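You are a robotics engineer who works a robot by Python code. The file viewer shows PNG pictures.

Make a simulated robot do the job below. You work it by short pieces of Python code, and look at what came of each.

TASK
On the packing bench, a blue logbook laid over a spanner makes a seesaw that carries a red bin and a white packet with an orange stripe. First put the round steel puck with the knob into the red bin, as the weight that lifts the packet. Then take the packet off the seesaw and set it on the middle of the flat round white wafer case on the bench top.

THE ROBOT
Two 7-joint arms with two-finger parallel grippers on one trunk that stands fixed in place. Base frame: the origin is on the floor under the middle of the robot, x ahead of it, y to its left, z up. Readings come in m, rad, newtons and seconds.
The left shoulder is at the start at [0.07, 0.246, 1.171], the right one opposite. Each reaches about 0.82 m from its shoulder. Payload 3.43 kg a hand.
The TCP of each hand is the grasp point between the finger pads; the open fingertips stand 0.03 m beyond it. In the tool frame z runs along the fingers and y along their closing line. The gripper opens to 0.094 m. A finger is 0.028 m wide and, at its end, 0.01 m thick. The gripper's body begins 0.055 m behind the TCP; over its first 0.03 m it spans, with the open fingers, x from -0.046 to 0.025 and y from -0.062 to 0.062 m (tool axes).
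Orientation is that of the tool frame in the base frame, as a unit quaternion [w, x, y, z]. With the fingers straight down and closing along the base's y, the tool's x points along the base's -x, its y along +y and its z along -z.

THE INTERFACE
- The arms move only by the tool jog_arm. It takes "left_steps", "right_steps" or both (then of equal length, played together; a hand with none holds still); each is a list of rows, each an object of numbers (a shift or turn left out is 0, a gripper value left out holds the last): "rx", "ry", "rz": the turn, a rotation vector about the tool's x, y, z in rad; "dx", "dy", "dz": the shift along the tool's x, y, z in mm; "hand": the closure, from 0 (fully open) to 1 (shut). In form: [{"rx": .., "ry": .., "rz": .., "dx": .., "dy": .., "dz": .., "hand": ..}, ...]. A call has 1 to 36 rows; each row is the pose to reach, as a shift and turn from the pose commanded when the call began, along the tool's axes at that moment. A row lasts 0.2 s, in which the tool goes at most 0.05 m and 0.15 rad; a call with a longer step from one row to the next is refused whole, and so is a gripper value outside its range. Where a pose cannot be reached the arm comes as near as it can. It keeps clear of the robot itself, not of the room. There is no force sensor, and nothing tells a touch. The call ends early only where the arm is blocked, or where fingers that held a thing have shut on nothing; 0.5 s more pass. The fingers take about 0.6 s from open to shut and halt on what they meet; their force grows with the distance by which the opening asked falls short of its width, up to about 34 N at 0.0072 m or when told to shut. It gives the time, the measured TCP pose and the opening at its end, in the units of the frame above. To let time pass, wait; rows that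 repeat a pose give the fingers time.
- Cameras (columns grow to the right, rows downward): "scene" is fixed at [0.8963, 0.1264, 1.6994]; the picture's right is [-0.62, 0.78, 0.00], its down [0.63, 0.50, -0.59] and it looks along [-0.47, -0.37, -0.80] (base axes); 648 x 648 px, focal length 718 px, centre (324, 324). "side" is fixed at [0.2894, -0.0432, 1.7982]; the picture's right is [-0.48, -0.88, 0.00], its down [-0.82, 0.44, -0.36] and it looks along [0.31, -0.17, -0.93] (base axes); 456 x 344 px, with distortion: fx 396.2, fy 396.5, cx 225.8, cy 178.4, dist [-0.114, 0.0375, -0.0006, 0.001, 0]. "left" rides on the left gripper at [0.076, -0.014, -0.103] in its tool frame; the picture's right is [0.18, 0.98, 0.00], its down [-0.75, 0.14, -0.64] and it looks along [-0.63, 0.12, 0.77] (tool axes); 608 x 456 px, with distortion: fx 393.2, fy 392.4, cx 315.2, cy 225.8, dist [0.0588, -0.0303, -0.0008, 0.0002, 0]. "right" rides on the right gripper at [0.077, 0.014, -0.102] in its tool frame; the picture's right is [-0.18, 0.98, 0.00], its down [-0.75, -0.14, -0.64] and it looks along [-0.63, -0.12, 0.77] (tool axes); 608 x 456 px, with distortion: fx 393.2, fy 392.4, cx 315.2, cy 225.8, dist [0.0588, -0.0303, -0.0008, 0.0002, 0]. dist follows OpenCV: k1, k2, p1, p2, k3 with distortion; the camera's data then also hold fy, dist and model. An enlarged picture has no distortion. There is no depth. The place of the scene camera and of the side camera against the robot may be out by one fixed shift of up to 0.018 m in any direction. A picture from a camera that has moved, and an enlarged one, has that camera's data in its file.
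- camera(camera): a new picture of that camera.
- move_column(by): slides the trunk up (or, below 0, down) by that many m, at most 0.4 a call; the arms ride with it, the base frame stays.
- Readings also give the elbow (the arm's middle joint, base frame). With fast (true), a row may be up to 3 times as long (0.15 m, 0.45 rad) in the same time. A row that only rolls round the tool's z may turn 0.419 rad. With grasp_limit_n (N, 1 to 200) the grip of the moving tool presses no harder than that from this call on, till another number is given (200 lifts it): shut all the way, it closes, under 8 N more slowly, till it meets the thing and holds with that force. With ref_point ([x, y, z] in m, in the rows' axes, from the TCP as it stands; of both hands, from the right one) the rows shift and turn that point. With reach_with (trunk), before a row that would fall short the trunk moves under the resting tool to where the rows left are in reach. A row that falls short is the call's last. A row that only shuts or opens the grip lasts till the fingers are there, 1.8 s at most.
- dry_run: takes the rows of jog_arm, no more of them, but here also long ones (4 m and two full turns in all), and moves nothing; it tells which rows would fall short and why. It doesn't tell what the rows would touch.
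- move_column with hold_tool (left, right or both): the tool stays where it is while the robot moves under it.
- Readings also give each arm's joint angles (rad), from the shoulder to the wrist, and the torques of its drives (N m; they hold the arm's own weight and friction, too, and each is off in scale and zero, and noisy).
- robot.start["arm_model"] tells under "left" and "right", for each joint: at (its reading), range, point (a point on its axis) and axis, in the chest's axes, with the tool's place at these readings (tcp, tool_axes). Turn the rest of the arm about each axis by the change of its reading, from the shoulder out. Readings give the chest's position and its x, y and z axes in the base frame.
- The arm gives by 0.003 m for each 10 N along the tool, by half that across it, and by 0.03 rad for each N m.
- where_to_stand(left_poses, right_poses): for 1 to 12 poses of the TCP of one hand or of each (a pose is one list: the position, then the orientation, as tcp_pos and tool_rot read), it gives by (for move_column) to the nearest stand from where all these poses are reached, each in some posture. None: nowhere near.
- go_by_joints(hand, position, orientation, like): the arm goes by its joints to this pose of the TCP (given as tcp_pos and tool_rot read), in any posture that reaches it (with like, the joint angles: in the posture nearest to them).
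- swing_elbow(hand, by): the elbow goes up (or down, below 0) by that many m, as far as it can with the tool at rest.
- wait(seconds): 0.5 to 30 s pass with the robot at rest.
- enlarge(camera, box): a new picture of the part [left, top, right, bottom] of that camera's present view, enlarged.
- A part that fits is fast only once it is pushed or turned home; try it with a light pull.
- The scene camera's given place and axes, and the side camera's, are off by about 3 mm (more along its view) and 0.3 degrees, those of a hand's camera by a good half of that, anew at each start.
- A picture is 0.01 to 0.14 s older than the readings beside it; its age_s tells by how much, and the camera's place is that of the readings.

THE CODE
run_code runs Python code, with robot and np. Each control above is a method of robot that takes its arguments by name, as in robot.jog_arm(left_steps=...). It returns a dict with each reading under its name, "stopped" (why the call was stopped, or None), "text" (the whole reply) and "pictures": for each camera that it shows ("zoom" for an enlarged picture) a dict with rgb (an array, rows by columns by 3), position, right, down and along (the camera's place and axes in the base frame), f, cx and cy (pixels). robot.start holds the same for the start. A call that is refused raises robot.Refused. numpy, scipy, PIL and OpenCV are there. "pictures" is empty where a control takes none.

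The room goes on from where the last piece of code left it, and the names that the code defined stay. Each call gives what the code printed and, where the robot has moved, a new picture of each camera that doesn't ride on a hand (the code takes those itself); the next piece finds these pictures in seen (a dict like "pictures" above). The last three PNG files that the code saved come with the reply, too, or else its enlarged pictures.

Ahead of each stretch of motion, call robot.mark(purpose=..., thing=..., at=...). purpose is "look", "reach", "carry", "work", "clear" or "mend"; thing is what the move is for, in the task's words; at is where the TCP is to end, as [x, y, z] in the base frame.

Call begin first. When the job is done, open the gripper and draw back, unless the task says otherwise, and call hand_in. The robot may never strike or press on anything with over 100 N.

Request:
begin()

```text
The code runs in /workdir/runs/start0.
time: 0.0
left_tcp_pos: [0.4843, 0.0774, 1.2081]
left_tool_rot: [0.0, 0.0, 1.0, 0.0]
left_finger_gap: 0.0941
left_joint angles: [2.74, 0.112, 0.621, 1.478, 0.185, -1.674, 1.119]
left_joint torques: [11.87, 3.04, 2.35, -8.15, -0.02, 0.1, -0.16]
left_elbow: [0.2065, 0.2619, 1.4269]
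right_tcp_pos: [0.4235, -0.406, 1.2391]
right_tool_rot: [0.0, 0.001, 1.0, 0.0]
right_finger_gap: 0.0937
right_joint angles: [2.859, 1.141, 0.749, 1.66, 1.065, 2.505, 2.552]
right_joint torques: [8.47, -10.47, 6.71, -3.99, 0.11, 0.15, 0.15]
right_elbow: [0.1295, -0.5044, 1.2984]
trunk travel left (down, up): [-0.751, 0.089]
chest position: [-0.0002, -0.0009, 1.1712]
chest axes: [[1.0, 0.0, -0.0001], [0.0, 1.0, 0.0002], [0.0001, -0.0002, 1.0]]
at 0 s; pictures: scene, side
```

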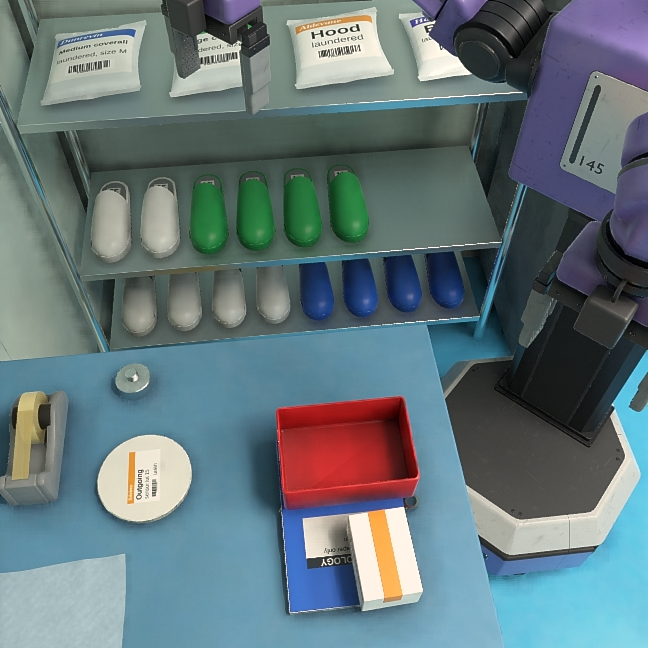

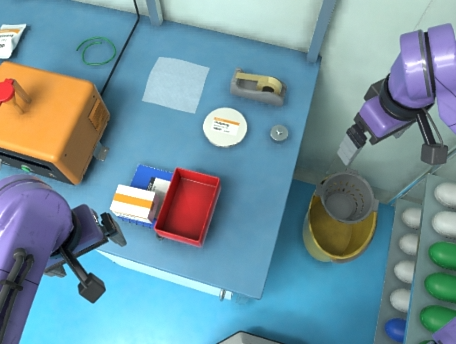

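```python
from PIL import Image
import cv2
S=robot.start
print(S.keys())
for k,p in S['pictures'].items():
    print(k,{a:(b if a!='rgb' else b.shape) for a,b in p.items()})
print(S['arm_model'])
def save(p,n,s=1):
    im=Image.fromarray(p['rgb'])
    if s!=1: im=im.resize((int(im.width*s),int(im.height*s)),Image.LANCZOS)
    im.save(n)
Z={}
Z['sc_saw']=robot.enlarge(camera='scene',box=[230,380,470,620])['pictures']['zoom']
Z['si_saw']=robot.enlarge(camera='side',box=[100,145,230,260])['pictures']['zoom']
Z['sc_puck']=robot.enlarge(camera='scene',box=[60,345,240,525])['pictures']['zoom']
for k in Z:
    print(k,{a:(b if a!='rgb' else b.shape) for a,b in Z[k].items()})
    save(Z[k],k+'.png')
```

```text
dict_keys(['stopped', 'text', 'time', 'left_tcp_pos', 'left_tool_rot', 'left_finger_gap', 'left_joint angles', 'left_joint torques', 'left_elbow', 'right_tcp_pos', 'right_tool_rot', 'right_finger_gap', 'right_joint angles', 'right_joint torques', 'right_elbow', 'trunk travel left (down, up)', 'chest position', 'chest axes', 'pictures', 'arm_model'])
scene {'position': array([0.8963, 0.1264, 1.6994]), 'right': array([-0.6217,  0.7833,  0.    ]), 'down': array([ 0.63  ,  0.5   , -0.5943]), 'along': array([-0.4655, -0.3694, -0.8043]), 'f': 718.0, 'cx': 324.0, 'cy': 324.0, 'age_s': 0.126, 'rgb': (648, 648, 3)}
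right {'position': array([ 0.3467, -0.3928,  1.3418]), 'right': array([1.840e-01, 9.829e-01, 9.000e-04]), 'down': array([ 0.7538, -0.1416,  0.6416]), 'along': array([ 0.6308, -0.1174, -0.7671]), 'f': 393.2, 'cx': 315.2, 'cy': 225.8, 'fy': 392.4, 'dist': array([ 0.0588, -0.0303, -0.0008,  0.0002,  0.    ]), 'model': 'radial', 'age_s': 0.096, 'rgb': (456, 608, 3)}
left {'position': array([0.4073, 0.0627, 1.3118]), 'right': array([-0.1841,  0.9828, -0.0013]), 'down': array([0.7529, 0.142 , 0.6425]), 'along': array([ 0.6317,  0.1173, -0.7662]), 'f': 393.2, 'cx': 315.2, 'cy': 225.8, 'fy': 392.4, 'dist': array([ 0.0588, -0.0303, -0.0008,  0.0002,  0.    ]), 'model': 'radial', 'age_s': 0.126, 'rgb': (456, 608, 3)}
side {'position': array([ 0.2894, -0.0432,  1.7982]), 'right': array([-0.4763, -0.8793,  0.    ]), 'down': array([-0.8213,  0.4449, -0.3572]), 'along': array([ 0.3141, -0.1701, -0.934 ]), 'f': 396.2, 'cx': 225.8, 'cy': 178.4, 'fy': 396.5, 'dist': array([-0.114 ,  0.0375, -0.0006,  0.001 ,  0.    ]), 'model': 'radial', 'age_s': 0.127, 'rgb': (344, 456, 3)}
{'left': {'at': [2.73982, 0.11205, 0.62151, 1.47794, 0.18431, -1.67377, 1.11841], 'range': [[-1.15192, 2.96706], [-0.40143, 2.56563], [-2.56563, 2.56563], [0.03491, 2.51327], [-2.86234, 2.86234], [-2.86234, 2.86234], [-3.00197, 3.00197]], 'point': [[0.0699, 0.1773, 0.0], [0.0699, 0.2465, 0.0], [0.1036, 0.2562, 0.0795], [0.2053, 0.2617, 0.2572], [0.3009, 0.206, 0.2665], [0.4844, 0.0774, 0.2274], [0.4844, 0.0773, 0.1724]], 'axis': [[0.0, -1.0, 0.0002], [-0.9204, 0.0001, 0.3909], [-0.3885, -0.1119, -0.9146], [0.5004, 0.8079, -0.3114], [-0.8064, 0.5658, 0.1719], [-0.7793, -0.3785, 0.4994], [-0.0012, 0.0004, 1.0]], 'slides': [False, False, False, False, False, False, False], 'tcp': [0.4846, 0.0773, 0.0374], 'tool_axes': [[-1.0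, -0.0003, -0.0012], [-0.0003, 1.0, -0.0004], [0.0012, -0.0004, -1.0]]}, 'right': {'at': [2.85867, 1.14127, 0.74875, 1.65981, 1.06378, 2.50437, 2.55237], 'range': [[-1.15192, 2.96706], [-0.40143, 2.56563], [-2.56563, 2.56563], [0.03491, 2.51327], [-2.86234, 2.86234], [-2.86234, 2.86234], [-3.00197, 3.00197]], 'point': [[0.0699, -0.1769, 0.0001], [0.0699, -0.2461, 0.0001], [0.08, -0.3251, 0.0349], [0.1295, -0.5009, 0.1275], [0.2275, -0.4881, 0.1781], [0.4237, -0.4055, 0.2583], [0.4237, -0.4056, 0.2033]], 'axis': [[0.0, -1.0, 0.0002], [0.9603, 0.0, -0.2791], [0.1162, -0.9091, 0.4], [-0.4678, 0.3052, 0.8295], [0.8624, 0.3632, 0.3527], [0.4814, 0.7198, -0.5002], [0.0003, -0.0002, -1.0]], 'slides': [False, False, False, False, False, False, False], 'tcp': [0.4237, -0.4056, 0.0683], 'tool_axes': [[-1.0, 0.0001, -0.0003], [0.0001, 1.0, -0.0002], [0.0003, -0.0002, -1.0]]}}
sc_saw {'position': array([0.8963, 0.1264, 1.6994]), 'right': array([-0.6217,  0.7833,  0.    ]), 'down': array([ 0.63  ,  0.5   , -0.5943]), 'along': array([-0.4655, -0.3694, -0.8043]), 'f': 1938.6, 'cx': 253.8, 'cy': -151.2, 'age_s': 0.126, 'rgb': (648, 648, 3)}
si_saw {'position': array([ 0.2894, -0.0432,  1.7982]), 'right': array([-0.4763, -0.8793,  0.    ]), 'down': array([-0.8213,  0.4449, -0.3572]), 'along': array([ 0.3141, -0.1701, -0.934 ]), 'f': 1176.5, 'cx': 411.7, 'cy': 100.2, 'age_s': 0.127, 'rgb': (347, 456, 3)}
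sc_puck {'position': array([0.8963, 0.1264, 1.6994]), 'right': array([-0.6217,  0.7833,  0.    ]), 'down': array([ 0.63  ,  0.5   , -0.5943]), 'along': array([-0.4655, -0.3694, -0.8043]), 'f': 2584.7, 'cx': 950.4, 'cy': -75.6, 'age_s': 0.126, 'rgb': (648, 648, 3)}
at 0 s; pictures: sc_saw.png, si_saw.png, sc_puck.png
```

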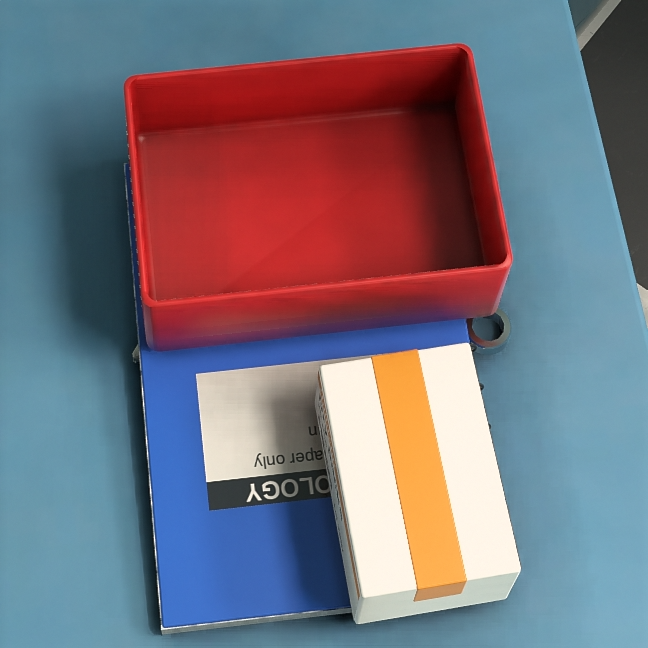

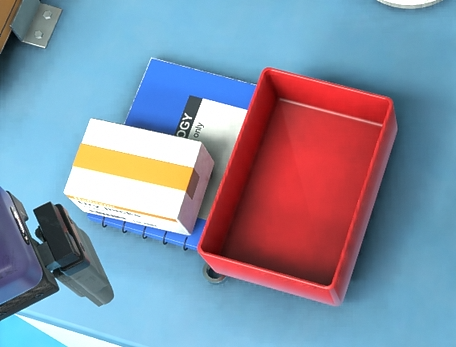

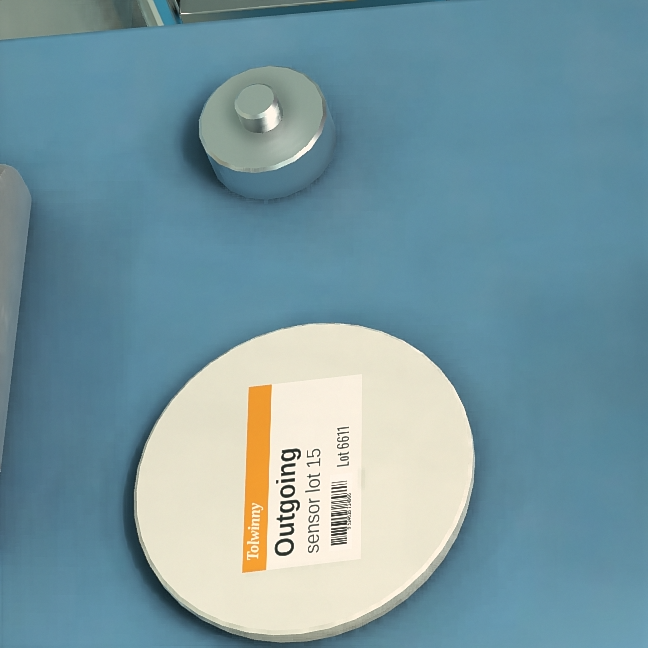

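```python
Z['si_puck']=robot.enlarge(camera='side',box=[195,90,305,170])['pictures']['zoom']
save(Z['si_puck'],'si_puck.png',2)
save(S['pictures']['right'],'r0.png',1.5)
save(S['pictures']['left'],'l0.png',1.5)
print({a:(b if a!='rgb' else b.shape) for a,b in Z['si_puck'].items()})
```

```text
{'position': array([ 0.2894, -0.0432,  1.7982]), 'right': array([-0.4763, -0.8793,  0.    ]), 'down': array([-0.8213,  0.4449, -0.3572]), 'along': array([ 0.3141, -0.1701, -0.934 ]), 'f': 1627.8, 'cx': 127.5, 'cy': 373.7, 'age_s': 0.127, 'rgb': (347, 456, 3)}
at 0 s; pictures: si_puck.png, r0.png, l0.png
```

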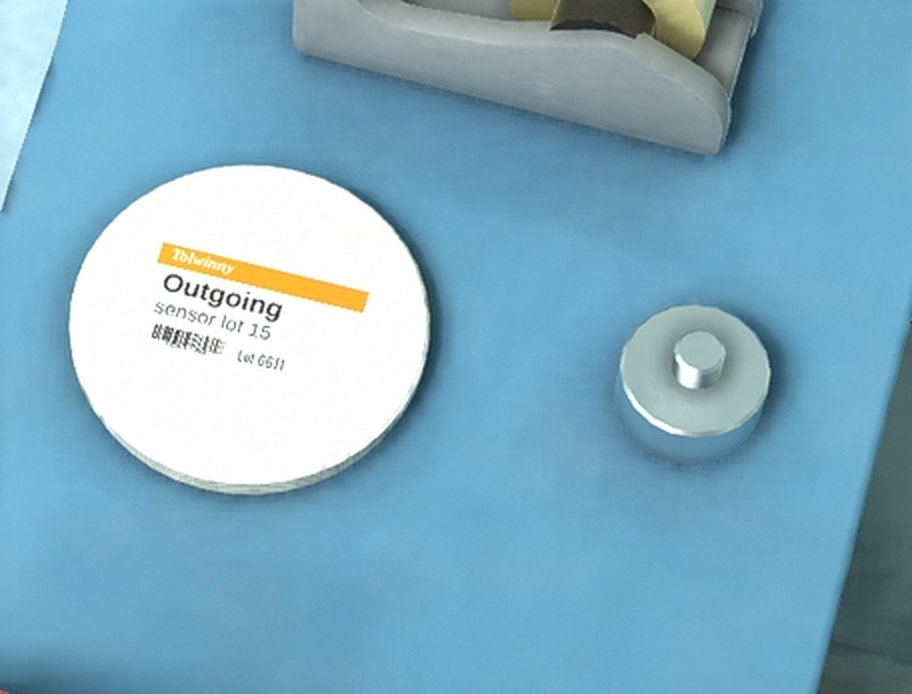

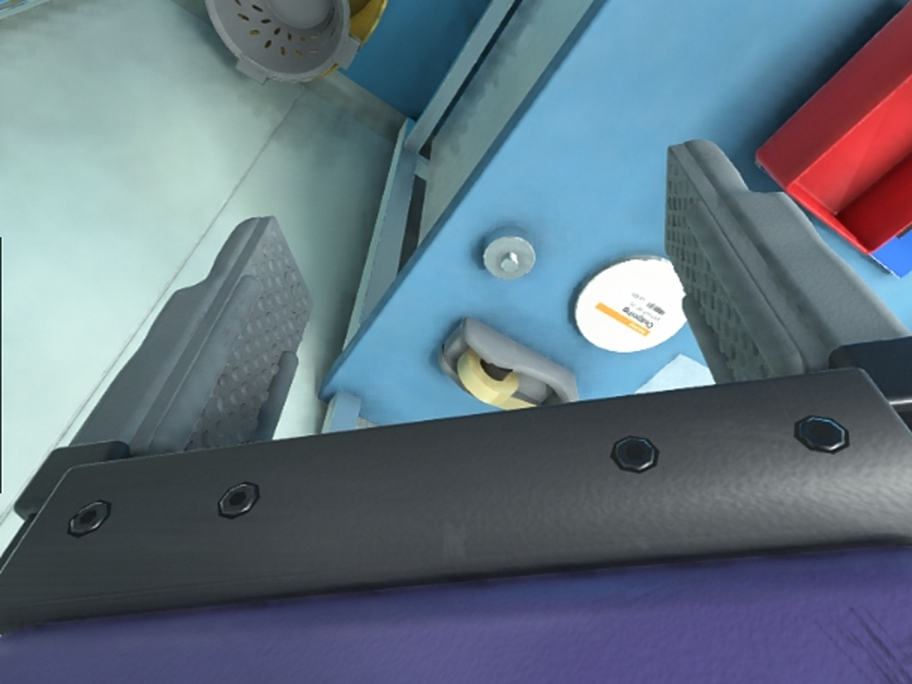

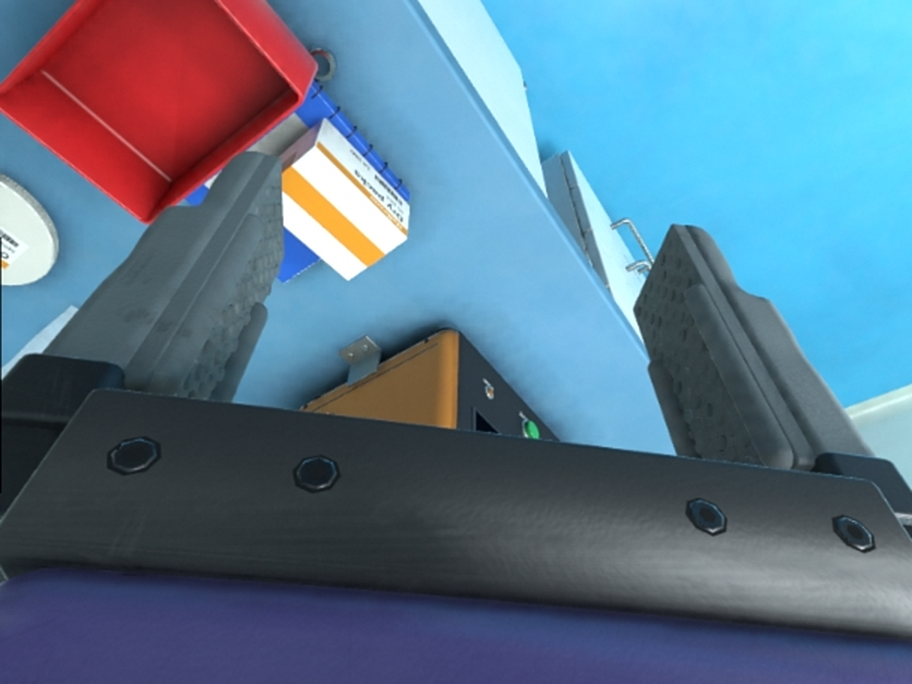

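```python
from scipy.spatial.transform import Rotation as R
def ray(p,u,v):
    fx=p['f']; fy=p.get('fy',fx)
    if 'dist' in p and p['dist'] is not None:
        K=np.array([[fx,0,p['cx']],[0,fy,p['cy']],[0,0,1.]])
        x,y=cv2.undistortPoints(np.array([[[u,v]]],float),K,np.array(p['dist'],float))[0,0]
    else:
        x=(u-p['cx'])/fx; y=(v-p['cy'])/fy
    d=np.array(p['right'])*x+np.array(p['down'])*y+np.array(p['along'])
    return np.array(p['position'],float),d/np.linalg.norm(d)
def proj(p,X):
    d=np.array(X)-p['position']
    x=d@p['right']/(d@p['along']); y=d@p['down']/(d@p['along'])
    fx=p['f']; fy=p.get('fy',fx)
    if 'dist' in p and p['dist'] is not None:
        k1,k2,p1,p2,k3=p['dist']; r2=x*x+y*y
        s=1+k1*r2+k2*r2*r2+k3*r2**3
        x,y=x*s+2*p1*x*y+p2*(r2+2*x*x), y*s+p1*(r2+2*y*y)+2*p2*x*y
    return np.array([fx*x+p['cx'],fy*y+p['cy']])
def tri(*obs):
    A=np.zeros((3,3));b=np.zeros(3);rs=[]
    for p,u,v in obs:
        o,d=ray(p,u,v); M=np.eye(3)-np.outer(d,d); A+=M;b+=M@o; rs.append((o,M))
    X=np.linalg.solve(A,b)
    return X,[round(float(np.linalg.norm(M@(X-o)))*1000,1) for o,M in rs]
def onz(p,u,v,z):
    o,d=ray(p,u,v); return o+d*(z-o[2])/d[2]
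np.set_printoptions(precision=4,suppress=True)
P=S['pictures']
print('knob',tri((Z['sc_puck'],254,101),(Z['si_puck'],700/2,352/2)))
print('knob3',tri((Z['sc_puck'],254,101),(Z['si_puck'],700/2,352/2),(P['right'],509/1.5,265/1.5)))
print('puck top',tri((Z['sc_puck'],262,118),(Z['si_puck'],696/2,369/2)))
print('label c1',tri((Z['sc_puck'],249,387),(Z['si_puck'],368/2,293/2)))
print('label c2',tri((Z['sc_puck'],242,572),(Z['si_puck'],162/2,242/2)))
print('label c1 r',tri((Z['sc_puck'],249,387),(Z['si_puck'],368/2,293/2),(P['right'],595/1.5,307/1.5)))
print('label c2 r',tri((Z['sc_puck'],242,572),(Z['si_puck'],162/2,242/2),(P['right'],647/1.5,337/1.5)))
a=Z['sc_saw'];b=Z['si_saw']
for n,(u1,u2) in {'bin far-left':((128,78),(391,99)),'bin far-right':((467,45),(336,304)),'bin near right':((510,264),(199,251)),'bin near left':((146,303),(264,69)),
  'pk1':((319,365),(201,142)),'pk2':((469,343),(177,221)),'pk3':((520,571),(64,193)),'pk4':((360,595),(91,119)),'book':((162,628),(152,58)),'ring':((488,329),(214,271))}.items():
    print(n,tri((a,*u1),(b,*u2)))
```

```text
knob (array([ 0.6492, -0.3996,  0.882 ]), [2.2, 2.2])
knob3 (array([ 0.6499, -0.4082,  0.8718]), [3.2, 7.0, 6.5])
puck top (array([ 0.6491, -0.3996,  0.8702]), [1.9, 1.9])
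label c1 (array([ 0.7267, -0.3235,  0.8628]), [2.4, 2.4])
label c2 (array([ 0.7752, -0.2735,  0.8631]), [2.5, 2.5])
label c1 r (array([ 0.7284, -0.3303,  0.8535]), [3.0, 6.4, 5.8])
label c2 r (array([ 0.7774, -0.2789,  0.8552]), [2.7, 5.9, 5.3])
bin far-left (array([ 0.5892, -0.1881,  0.9342]), [1.4, 1.4])
bin far-right (array([ 0.4699, -0.0797,  0.9173]), [4.5, 4.5])
bin near right (array([ 0.5528, -0.0039,  0.925 ]), [1.7, 1.7])
bin near left (array([ 0.6635, -0.1132,  0.9265]), [2.7, 2.7])
pk1 (array([ 0.6358, -0.0425,  0.9144]), [2.4, 2.4])
pk2 (array([0.5871, 0.001 , 0.9108]), [2.6, 2.6])
pk3 (array([0.6514, 0.0702, 0.9069]), [2.3, 2.3])
pk4 (array([0.6985, 0.0266, 0.9079]), [3.0, 3.0])
book (array([ 0.7482, -0.0372,  0.858 ]), [2.3, 2.3])
ring (array([ 0.5537, -0.0052,  0.8533]), [2.6, 2.6])
at 0 s; pictures: none, as the robot has not moved
```

```python
Z['r_puck']=robot.enlarge(camera='right',box=[300,130,470,250])['pictures']['zoom']
Z['l_saw']=robot.enlarge(camera='left',box=[140,15,310,200])['pictures']['zoom']
Z['r_bin']=robot.enlarge(camera='right',box=[470,70,608,200])['pictures']['zoom']
for k in ['r_puck','l_saw','r_bin']:
    save(Z[k],k+'.png',2); print(k,{a:(b if a!='rgb' else b.shape) for a,b in Z[k].items()})
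```

```text
r_puck {'position': array([ 0.3467, -0.3928,  1.3418]), 'right': array([0.184 , 0.9829, 0.0009]), 'down': array([ 0.7538, -0.1416,  0.6416]), 'along': array([ 0.6308, -0.1174, -0.7671]), 'f': 1417.0, 'cx': 54.7, 'cy': 355.7, 'age_s': 0.096, 'rgb': (454, 608, 3)}
l_saw {'position': array([0.4073, 0.0627, 1.3118]), 'right': array([-0.1841,  0.9828, -0.0013]), 'down': array([0.7529, 0.142 , 0.6425]), 'along': array([ 0.6317,  0.1173, -0.7662]), 'f': 978.8, 'cx': 526.1, 'cy': 517.7, 'age_s': 0.126, 'rgb': (454, 608, 3)}
r_bin {'position': array([ 0.3467, -0.3928,  1.3418]), 'right': array([0.184 , 0.9829, 0.0009]), 'down': array([ 0.7538, -0.1416,  0.6416]), 'along': array([ 0.6308, -0.1174, -0.7671]), 'f': 1390.6, 'cx': -471.4, 'cy': 543.0, 'age_s': 0.096, 'rgb': (454, 608, 3)}
at 0 s; pictures: r_puck.png, l_saw.png, r_bin.png
```

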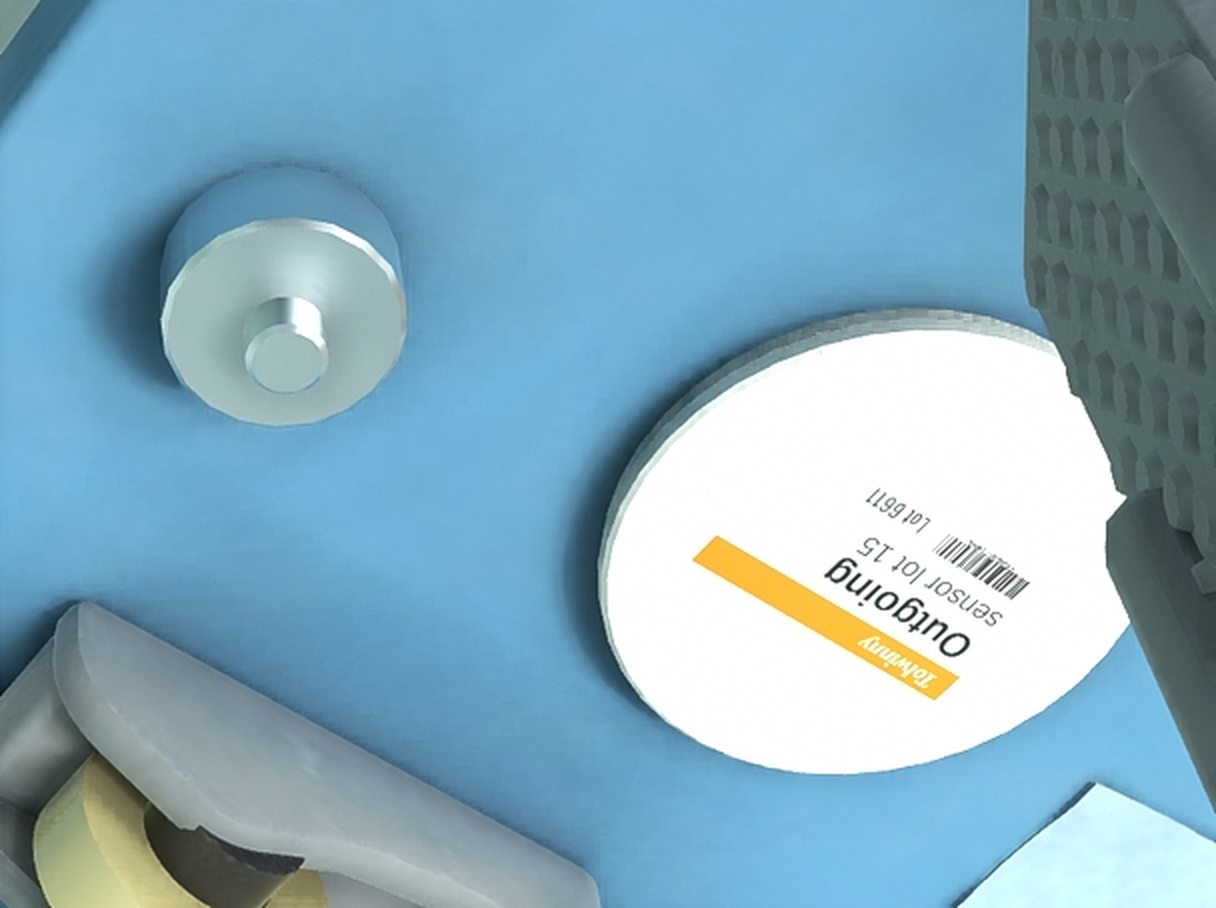

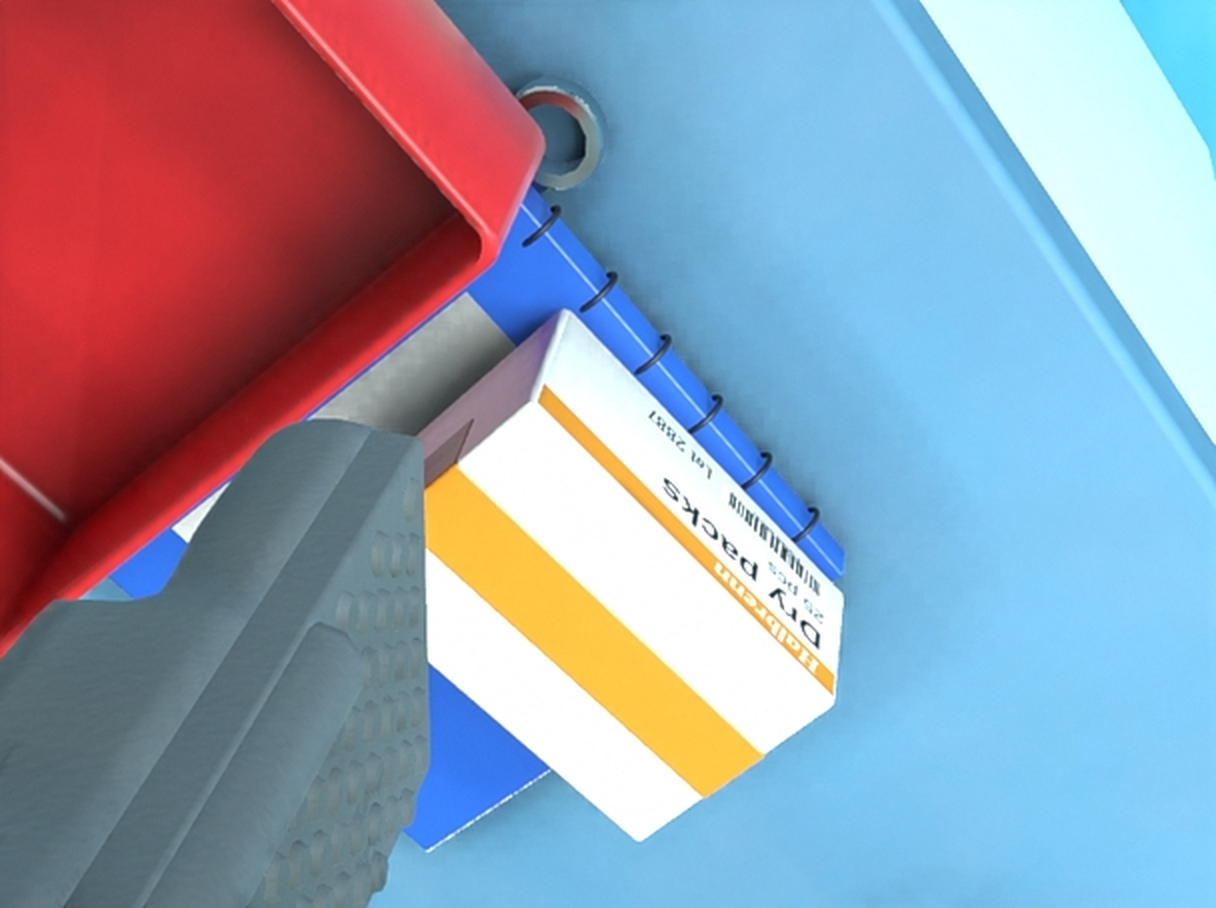

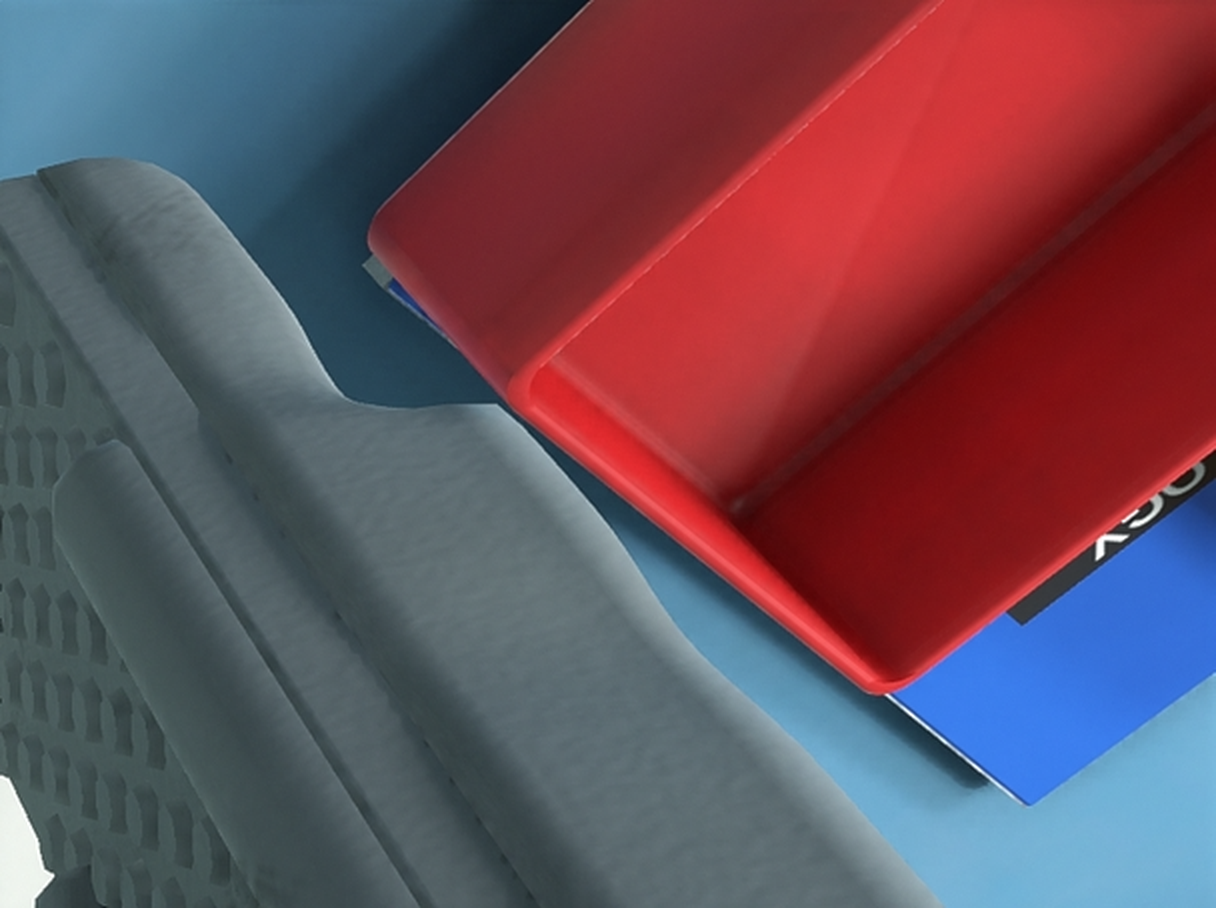

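```python
from scipy.optimize import least_squares
obs={
'knob':[('sc_puck',254,101),('si_puck',350,176),('r_puck',287/2,359/2)],
'lab1':[('sc_puck',249,387),('si_puck',184,146.5),('r_puck',693/2,559/2)],
'lab2':[('sc_puck',242,572),('si_puck',81,121),('r_puck',936/2,700/2)],
'lab3':[('sc_puck',272,384),('si_puck',363/2,313/2),('r_puck',716/2,535/2)],
'lab4':[('sc_puck',267,570),('si_puck',157/2,262/2),('r_puck',959/2,678/2)],
'pk1':[('sc_saw',319,365),('si_saw',201,142)],
'pk2':[('sc_saw',469,343),('si_saw',177,221),('l_saw',535/2,401/2)],
'pk3':[('sc_saw',520,571),('si_saw',64,193),('l_saw',834/2,704/2)],
'pk4':[('sc_saw',360,595),('si_saw',91,119),('l_saw',639/2,841/2)],
'st1':[('sc_saw',417,350),('si_saw',186,191),('l_saw',457/2,464/2)],
'st2':[('sc_saw',466,580),('si_saw',74,166),('l_saw',764/2,754/2)],
'st3':[('sc_saw',417,587),('si_saw',81,144),('l_saw',704/2,797/2)],
'book':[('sc_saw',162,628),('si_saw',152,58),('l_saw',428/2,851/2),('r_bin',1030/2,804/2)],
'ring':[('sc_saw',488,329),('si_saw',214,271),('l_saw',554/2,138/2)],
'binFL':[('sc_saw',128,79),('si_saw',391,99),('r_bin',517/2,392/2)],
'binNL':[('sc_saw',146,303),('si_saw',264,70),('r_bin',882/2,688/2)],
'binNR':[('sc_saw',509,264),('si_saw',200,251),('l_saw',492/2,254/2)],
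'binFR':[('sc_saw',467,46),('si_saw',334,289)],
}
camof=lambda k:{'sc':'scene','si':'side','r_':'right','l_':'left'}[k[:2]]
cams=['scene','side','right','left']
def adj(p,t,r):
    q=dict(p); Rm=R.from_rotvec(r).as_matrix()
    q['position']=np.array(p['position'])+t
    for a in('right','down','along'): q[a]=Rm@np.array(p[a])
    return q
def bundle(obs):
    names=list(obs)
    X0=np.array([tri(*[(Z[k],u,v) for k,u,v in obs[n]])[0] for n in names])
    def unpack(x):
        sh=x[:3]; c={}
        for i,n in enumerate(cams):
            c[n]=(x[3+6*i:6+6*i]+(sh if i<2 else 0),x[6+6*i:9+6*i])
        return c,x[27:].reshape(-1,3)
    def f(x):
        c,X=unpack(x); r=list(x[:3]/0.01)
        for i in range(4):
            s=1 if i<2 else .55
            r+=list(x[3+6*i:6+6*i]/(0.0025*s))+list(x[6+6*i:9+6*i]/(0.004*s))
        for n,Xn in zip(names,X):
            for k,u,v in obs[n]:
                r+=list((proj(adj(Z[k],*c[camof(k)]),Xn)-[u,v])/1.0)
        return np.array(r)
    s=least_squares(f,np.r_[np.zeros(27),X0.ravel()],x_scale=0.001)
    c,X=unpack(s.x)
    print('shift',s.x[:3],'rms',np.sqrt(np.mean(s.fun[27:]**2)),'prior',s.fun[:27].round(1))
    return c,dict(zip(names,X))
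C,X=bundle(obs)
for n in X: print(n,X[n])
print(C)
```

```text
shift [-0.0037 -0.012   0.0011] rms 0.6065866322733761 prior [-0.4 -1.2  0.1 -0.2  0.1  0.1  0.2  0.6  1.3  0.1 -0.4 -0.1 -0.7 -0.2
 -0.4  0.7 -0.2  0.3 -0.4 -0.1 -0.3 -0.6  0.3 -0.3  0.7 -0.1 -0.9]
knob [ 0.6458 -0.4146  0.8825]
lab1 [ 0.7232 -0.3383  0.8633]
lab2 [ 0.7717 -0.2881  0.8636]
lab3 [ 0.7174 -0.333   0.8634]
lab4 [ 0.766  -0.2827  0.8633]
pk1 [ 0.6317 -0.0568  0.9176]
pk2 [ 0.5835 -0.0133  0.9156]
pk3 [0.6469 0.0558 0.9108]
pk4 [0.6941 0.0123 0.911 ]
st1 [ 0.6002 -0.029   0.9165]
st2 [0.6633 0.041  0.9111]
st3 [0.6777 0.0278 0.9117]
book [ 0.7436 -0.0507  0.8617]
ring [ 0.5493 -0.0206  0.8569]
binFL [ 0.5851 -0.2027  0.9346]
binNL [ 0.6592 -0.1284  0.9268]
binNR [ 0.5493 -0.0187  0.9298]
binFR [ 0.4734 -0.094   0.9321]
{'scene': (array([-0.0042, -0.0117,  0.0014]), array([0.0009, 0.0023, 0.0053])), 'side': (array([-0.0033, -0.0131,  0.0008]), array([-0.003 , -0.0008, -0.0016])), 'right': (array([ 0.001 , -0.0002,  0.0004]), array([-0.0009, -0.0002, -0.0006])), 'left': (array([-0.0009,  0.0004, -0.0004]), array([ 0.0016, -0.0002, -0.002 ]))}
at 0 s; pictures: none, as the robot has not moved
```

```python
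A={k:adj(Z[k],*C[camof(k)]) for k in Z}
from PIL import ImageDraw
def circ(c,r,z,n=72):
    t=np.linspace(0,2*np.pi,n+1); return np.c_[c[0]+r*np.cos(t),c[1]+r*np.sin(t),np.full(n+1,z)]
def overlay(p,curves,name,s=2,crop=None):
    im=Image.fromarray(p['rgb']); im=im.resize((im.width*s,im.height*s),Image.LANCZOS); d=ImageDraw.Draw(im)
    for cv in curves:
        pts=[tuple(proj(p,x)*s) for x in cv]
        if len(pts)==1: d.ellipse([pts[0][0]-3,pts[0][1]-3,pts[0][0]+3,pts[0][1]+3],outline=(255,0,255))
        else: d.line(pts,fill=(255,0,255),width=1)
    if crop: im=im.crop([c*s for c in crop])
    im.save(name); return im
def fitcirc(o,x0,fix=None):
    def f(x):
        x=x.copy()
        if fix:
            for i,v in fix.items(): x[i]=v
        return [ (np.linalg.norm(onz(A[k],u,v,x[2])[:2]-x[:2])-x[3])*1000 for k,u,v in o]
    s=least_squares(f,x0,x_scale=.001); x=s.x
    if fix:
        for i,v in fix.items(): x[i]=v
    return x,s.fun.round(1)
o=[('sc_puck',199,130),('sc_puck',325,110),('sc_puck',270,67),('sc_puck',255,172)]+[('si_puck',u/2,v/2) for u,v in[(620,370),(771,370),(697,305),(692,437)]]+[('r_puck',u/2,v/2) for u,v in [(162,325),(407,318),(283,219),(283,426)]]
pt=fitcirc(o,[.646,-.414,.87,.025]);print('puck top',pt)
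o=[('sc_puck',265,199),('sc_puck',230,190),('sc_puck',310,184)]+[('si_puck',u/2,v/2) for u,v in[(690,463),(735,451)]]+[('r_puck',u/2,v/2) for u,v in [(280,165),(220,180),(350,183)]]
print('puck bot',fitcirc(o,[.646,-.414,.85,.025],{0:pt[0][0],1:pt[0][1],3:pt[0][3]}))
o=[('r_puck',u/2,v/2) for u,v in [(245,358),(329,356),(287,324),(287,393)]]+[('sc_puck',234,103),('sc_puck',274,99),('sc_puck',255,84)]
print('knob',fitcirc(o,[.646,-.414,.88,.008]))
o=[('sc_puck',135,500),('sc_puck',474,455),('sc_puck',325,323),('sc_puck',280,635),('sc_puck',190,387),('sc_puck',420,572)]+[('si_puck',u/2,v/2) for u,v in[(69,325),(428,325),(250,165),(250,485)]]+[('r_puck',u/2,v/2) for u,v in [(607,590),(830,774),(930,329),(1050,707)]]
wf=fitcirc(o,[.73,-.29,.863,.06]);print('wafer',wf)
o=[('sc_puck',290,643),('si_puck',125,247.5),('r_puck',930/2,309/2),('r_puck',800/2,331/2)]
print('wafer bot',fitcirc(o,[.73,-.29,.85,.06],{0:wf[0][0],1:wf[0][1],3:wf[0][3]}))
print('pk bottom2',tri((A['l_saw'],566/2,310/2),(A['si_saw'],191,235)))
print('pk bottom3',tri((A['l_saw'],843/2,597/2),(A['sc_saw'],506,598)))
print('pk bottom4',onz(A['sc_saw'],356,623,.862))
print('bin floor FL',tri((A['sc_saw'],141,136),(A['si_saw'],382,126)))
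print('bin floor NL',tri((A['r_bin'],738/2,505/2),(A['si_saw'],278,98),(A['l_saw'],68/2,520/2)))
print('bin bottom FL',tri((A['r_bin'],372/2,240/2),(A['si_saw'],397,124)))
print('book FL',tri((A['r_bin'],385/2,288/2),(A['sc_saw'],125,164)))
print('spanner other',onz(A['sc_saw'],135,353,.855))
pk=np.array([X['pk%d'%i] for i in(1,2,3,4)])
print(pk.mean(0),np.linalg.norm(pk-np.roll(pk,1,0),axis=1),np.degrees(np.arctan2(*(pk[2]-pk[1]+pk[3]-pk[0])[[1,0]])))
```

```text
puck top (array([ 0.6457, -0.4145,  0.8702,  0.0237]), array([-0. , -0.4, -0.3, -0.3,  0.3,  0.6, -0.1,  0.2, -0.1,  0.3, -0.1,
       -0.1]))
puck bot (array([ 0.6457, -0.4145,  0.8504,  0.0237]), array([-0.3, -0. , -0.2, -0.5,  0.2,  0.3,  0.4,  0.3]))
knob (array([ 0.6459, -0.4147,  0.8822,  0.0078]), array([-0. ,  0.6,  0.3, -0.2, -0. , -0.8,  0.2]))
wafer (array([ 0.733 , -0.2987,  0.8624,  0.0582]), array([ 0.3,  0.1,  0.1,  0.3, -1.7, -1. , -0.4,  0.5,  0.5,  0.3, -0.1,
        0.4,  0.5,  0.3]))
wafer bot (array([ 0.733 , -0.2987,  0.8542,  0.0582]), array([-0.1, -0.1, -0. ,  0.1]))
pk bottom2 (array([ 0.5824, -0.0158,  0.8678]), [0.0, 0.0])
pk bottom3 (array([0.6447, 0.0538, 0.8625]), [0.1, 0.1])
pk bottom4 [0.6919 0.0109 0.862 ]
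bin floor FL (array([ 0.5854, -0.1949,  0.8884]), [1.8, 1.8])
bin floor NL (array([ 0.6527, -0.1303,  0.8736]), [0.6, 0.9, 0.4])
bin bottom FL (array([ 0.5828, -0.2061,  0.88  ]), [0.3, 0.3])
book FL (array([ 0.5959, -0.1994,  0.8721]), [0.3, 0.3])
spanner other [ 0.6589 -0.1393  0.855 ]
[ 0.639  -0.0005  0.9137] [0.0934 0.065  0.0939 0.0642] 47.70276411174539
at 0 s; pictures: none, as the robot has not moved
```

```python
from scipy.spatial.transform import Slerp
def q2R(q): return R.from_quat([q[1],q[2],q[3],q[0]])
def R2q(r): x=r.as_quat(); return [x[3],x[0],x[1],x[2]]
R0=q2R([0,0,1,0])
def ori(yaw,tilt=0):  # fingers lean outward along heading yaw
    return R.from_euler('z',yaw,degrees=True)*R.from_euler('y',-tilt,degrees=True)*R0
print(ori(0,20).apply([0,0,1]))
cmd={'p':np.array(S['right_tcp_pos'],float),'R':q2R(S['right_tool_rot'])}
def rows(poses):
    out=[]
    for p,r,h in poses:
        d=cmd['R'].inv().apply(np.array(p)-cmd['p'])*1000; w=(cmd['R'].inv()*r).as_rotvec()
        row=dict(dx=d[0],dy=d[1],dz=d[2],rx=w[0],ry=w[1],rz=w[2]); row={k:float(v) for k,v in row.items()}
        if h is not None: row['hand']=float(h)
        out.append(row)
    return out
for y0,t0,t1,y2 in [(0,0,20,20),(20,10,20,20),(20,10,25,22),(45,10,25,35)]:
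    ps=[([.646,-.4145,.95],ori(y0,t0),None),([.646-.03*np.sin(np.radians(t0)),-.4145,.884],ori(y0,t0),None),([.63,-.39,.99],ori(y0,t0),None),([.555,-.123,.99],ori(45,t0),None),([.555,-.123,.905],ori(45,t0),None),([.555,-.123,.99],ori(45,t0),None),
        ([.62,-.02,.98],ori(47.7,t1),None),([.635,-.004,.915],ori(47.7,t1),None),([.635,-.004,.99],ori(47.7,t1),None),([.728,-.30,.95],ori(y2,t1),None),([.728,-.30,.90],ori(y2,t1),None)]
    print((y0,t0,t1,y2),robot.dry_run(right_steps=rows(ps))['text'],'\n')
```

```text
[ 0.342   0.     -0.9397]
(0, 0, 20, 20) every row is in reach 

(20, 10, 20, 20) every row is in reach 

(20, 10, 25, 22) every row is in reach 

(45, 10, 25, 35) every row is in reach
at 0 s; pictures: scene, side
```

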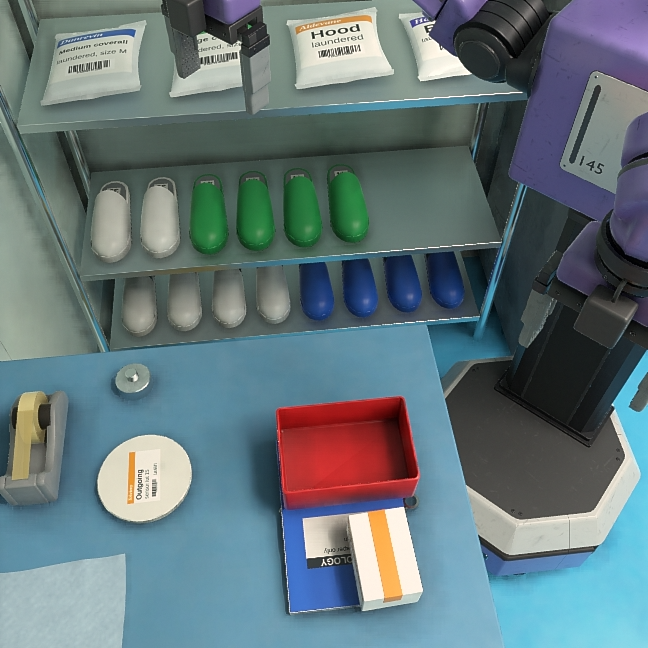

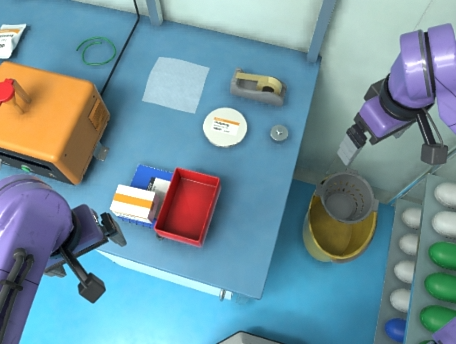

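```python
def bez(pts,t):
    pts=np.array(pts,float)
    while len(pts)>1: pts=pts[:-1]*(1-t)+pts[1:]*t
    return pts[0]
def path(ctrl,Rend,n,h0=None,h1=None,rot_span=(0,1)):
    pts=[cmd['p']]+list(ctrl)
    ts=np.linspace(0,1,400); Q=np.array([bez(pts,t) for t in ts]); L=np.r_[0,np.cumsum(np.linalg.norm(np.diff(Q,axis=0),axis=1))]
    sl=Slerp([0,1],R.concatenate([cmd['R'],Rend])); out=[]
    for i in range(1,n+1):
        x=i/n; s=0.5-0.5*np.cos(np.pi*x); s=0.85*s+0.15*x
        p=np.array([np.interp(s*L[-1],L,Q[:,j]) for j in range(3)])
        sr=float(np.clip((s-rot_span[0])/(rot_span[1]-rot_span[0]),0,1))
        out.append((p,sl(sr),None if h1 is None else h0+(h1-h0)*min(1,s*1.3)))
    return out
def show(r):
    print('stopped',r['stopped'],'t',r['time'],'tcp',r['right_tcp_pos'],r['right_tool_rot'],'gap',r['right_finger_gap'],'\n q',r['right_joint angles'],'tau',r['right_joint torques'],'elbow',r['right_elbow'],'chest',r['chest position'])
def go(poses,**kw):
    r=robot.jog_arm(right_steps=rows(poses),**kw)
    if r['stopped'] is None: cmd['p']=np.array(poses[-1][0],float); cmd['R']=poses[-1][1]
    else: cmd['p']=np.array(r['right_tcp_pos'],float); cmd['R']=q2R(r['right_tool_rot']); print(r['text'])
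    show(r); print(' err mm',((np.array(r['right_tcp_pos'])-cmd['p'])*1000).round(1),'rot deg',np.degrees((q2R(r['right_tool_rot'])*cmd['R'].inv()).as_rotvec()).round(2))
    return r
puck=np.array([.6457,-.4145])
ps=path([[.58,-.412,1.17],[*puck,1.06],[*puck,.94]],ori(45,0),13,0,0.22,(0,.9))
d=robot.dry_run(right_steps=rows(ps)); print(d['text'])
if 'every row' in d['text']:
    robot.mark(purpose='reach',thing='round steel puck with the knob',at=[*map(float,puck),.884])
    r=go(ps)
    pr=robot.camera(camera='right')['pictures']['right']
    overlay(pr,[circ(puck,.0237,.8702),circ(puck,.0237,.8504),circ(puck,.0078,.8822)],'r1.png')
```

```text
every row is in reach
stopped None t 3.1 tcp [0.6445, -0.4155, 0.9388] [-0.002, -0.384, 0.923, -0.002] gap 0.073 
 q [1.716, 0.649, 1.031, 0.771, 1.497, 1.614, 1.918] tau [17.67, -1.58, 4.95, -3.9, 0.1, 0.08, 0.2] elbow [0.3147, -0.4017, 1.1924] chest [-0.0002, -0.001, 1.1712]
 err mm [-1.2 -1.  -1.2] rot deg [-0.3   0.12  0.18]
at 3 s; pictures: scene, side, r1.png
```

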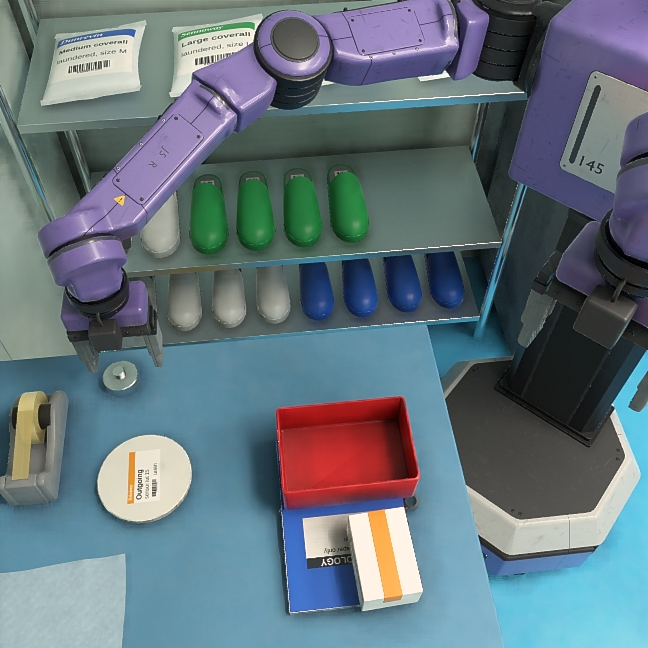

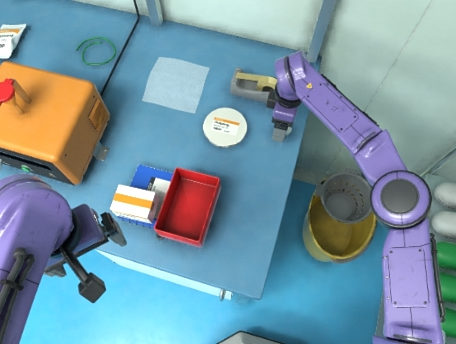

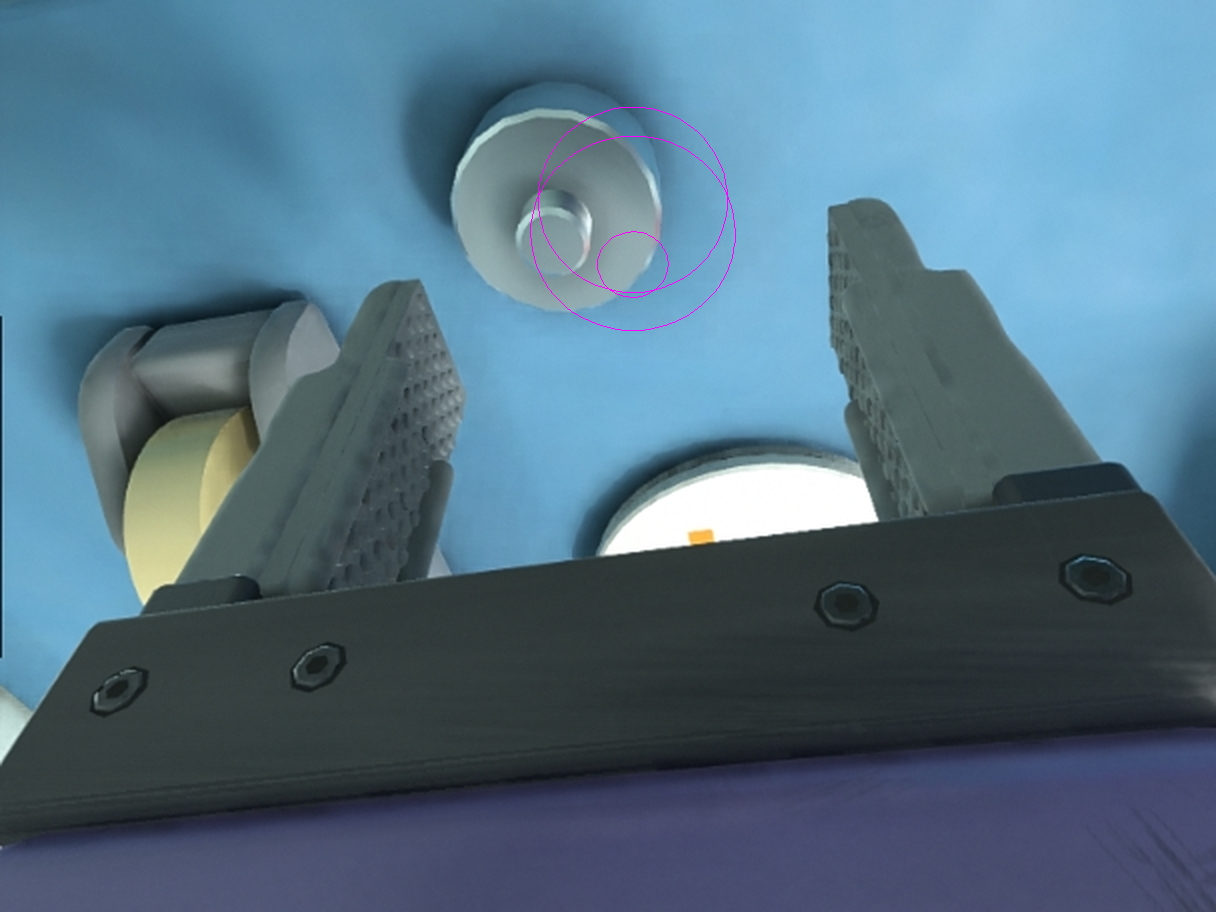

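```python
def zoom(k,cam,box):
    Z[k]=robot.enlarge(camera=cam,box=box)['pictures']['zoom']
    A[k]=adj(Z[k],*C[cam]) if cam!='right' else Z[k]
    return A[k]
old=[circ(puck,.0237,.8702),circ(puck,.0078,.8822),circ(wf[0],wf[0][3],wf[0][2])]
overlay(zoom('sc_p2','scene',[60,345,240,525]),old,'a.png',1)
overlay(zoom('r_p2','right',[190,25,390,175]),old,'b.png',2)
pr2=robot.camera(camera='right')['pictures']['right']
print(np.abs(pr2['rgb'].astype(int)-pr['rgb'])[30:170,210:350].mean())
```

```text
28.301496598639456
at 4 s; pictures: a.png, b.png
```

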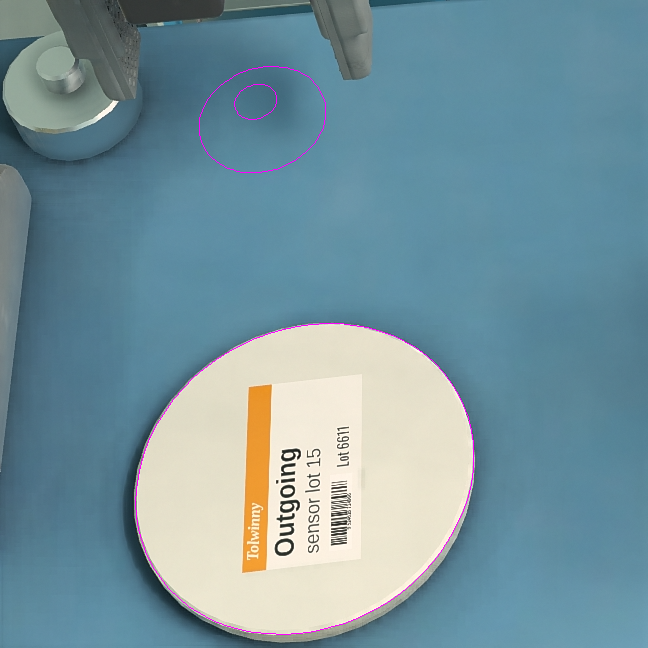

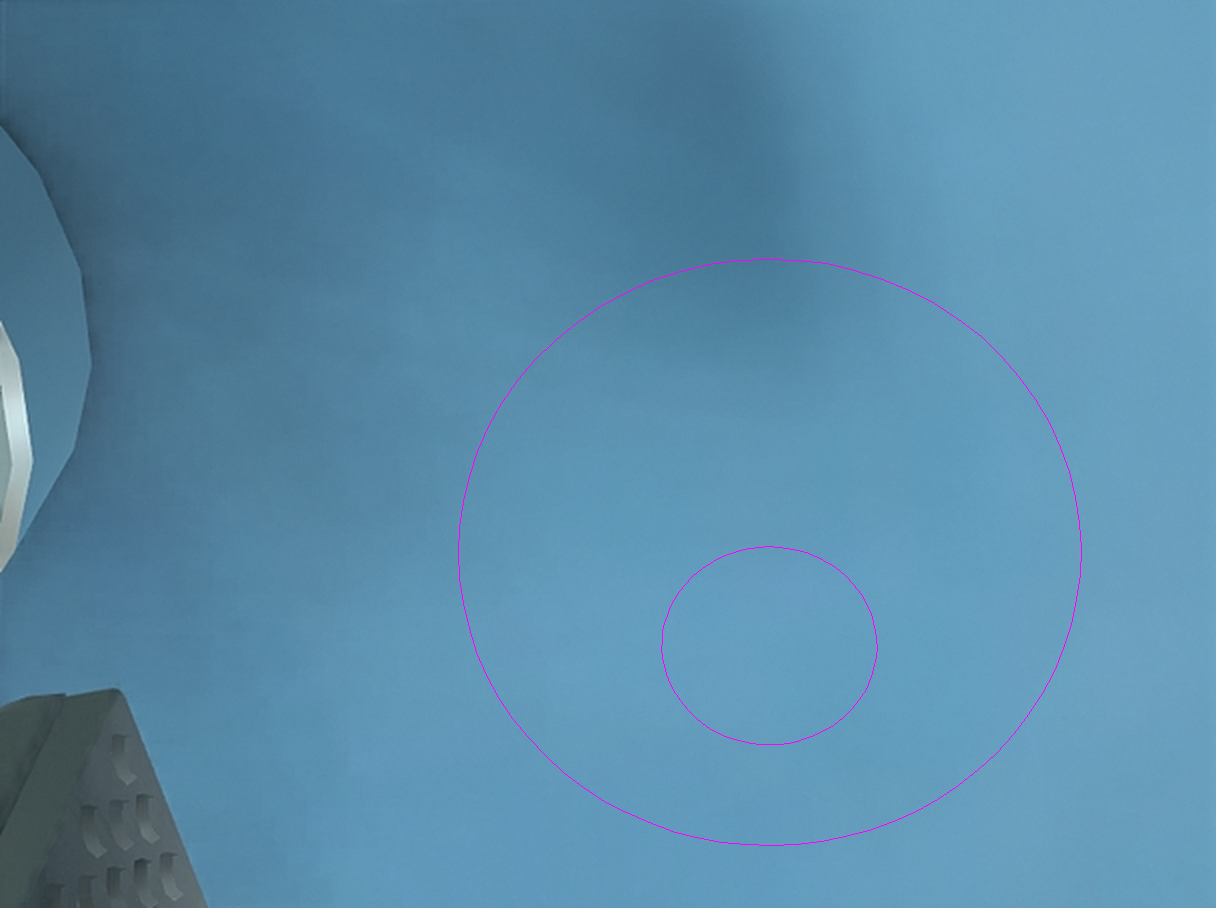

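```python
r=robot.camera(camera='right'); pr3=r['pictures']['right']; print(r.get('time'))
print(np.abs(pr3['rgb'].astype(int)-pr2['rgb'])[30:170,60:350].mean())
save(pr3,'c.png',2)
overlay(zoom('sc_p3','scene',[0,310,160,470]),old,'a.png',1)
overlay(zoom('si_p3','side',[225,60,335,160]),old,'b.png',2)
```

```text
None
12.962241379310345
at 4 s; pictures: c.png, a.png, b.png
```

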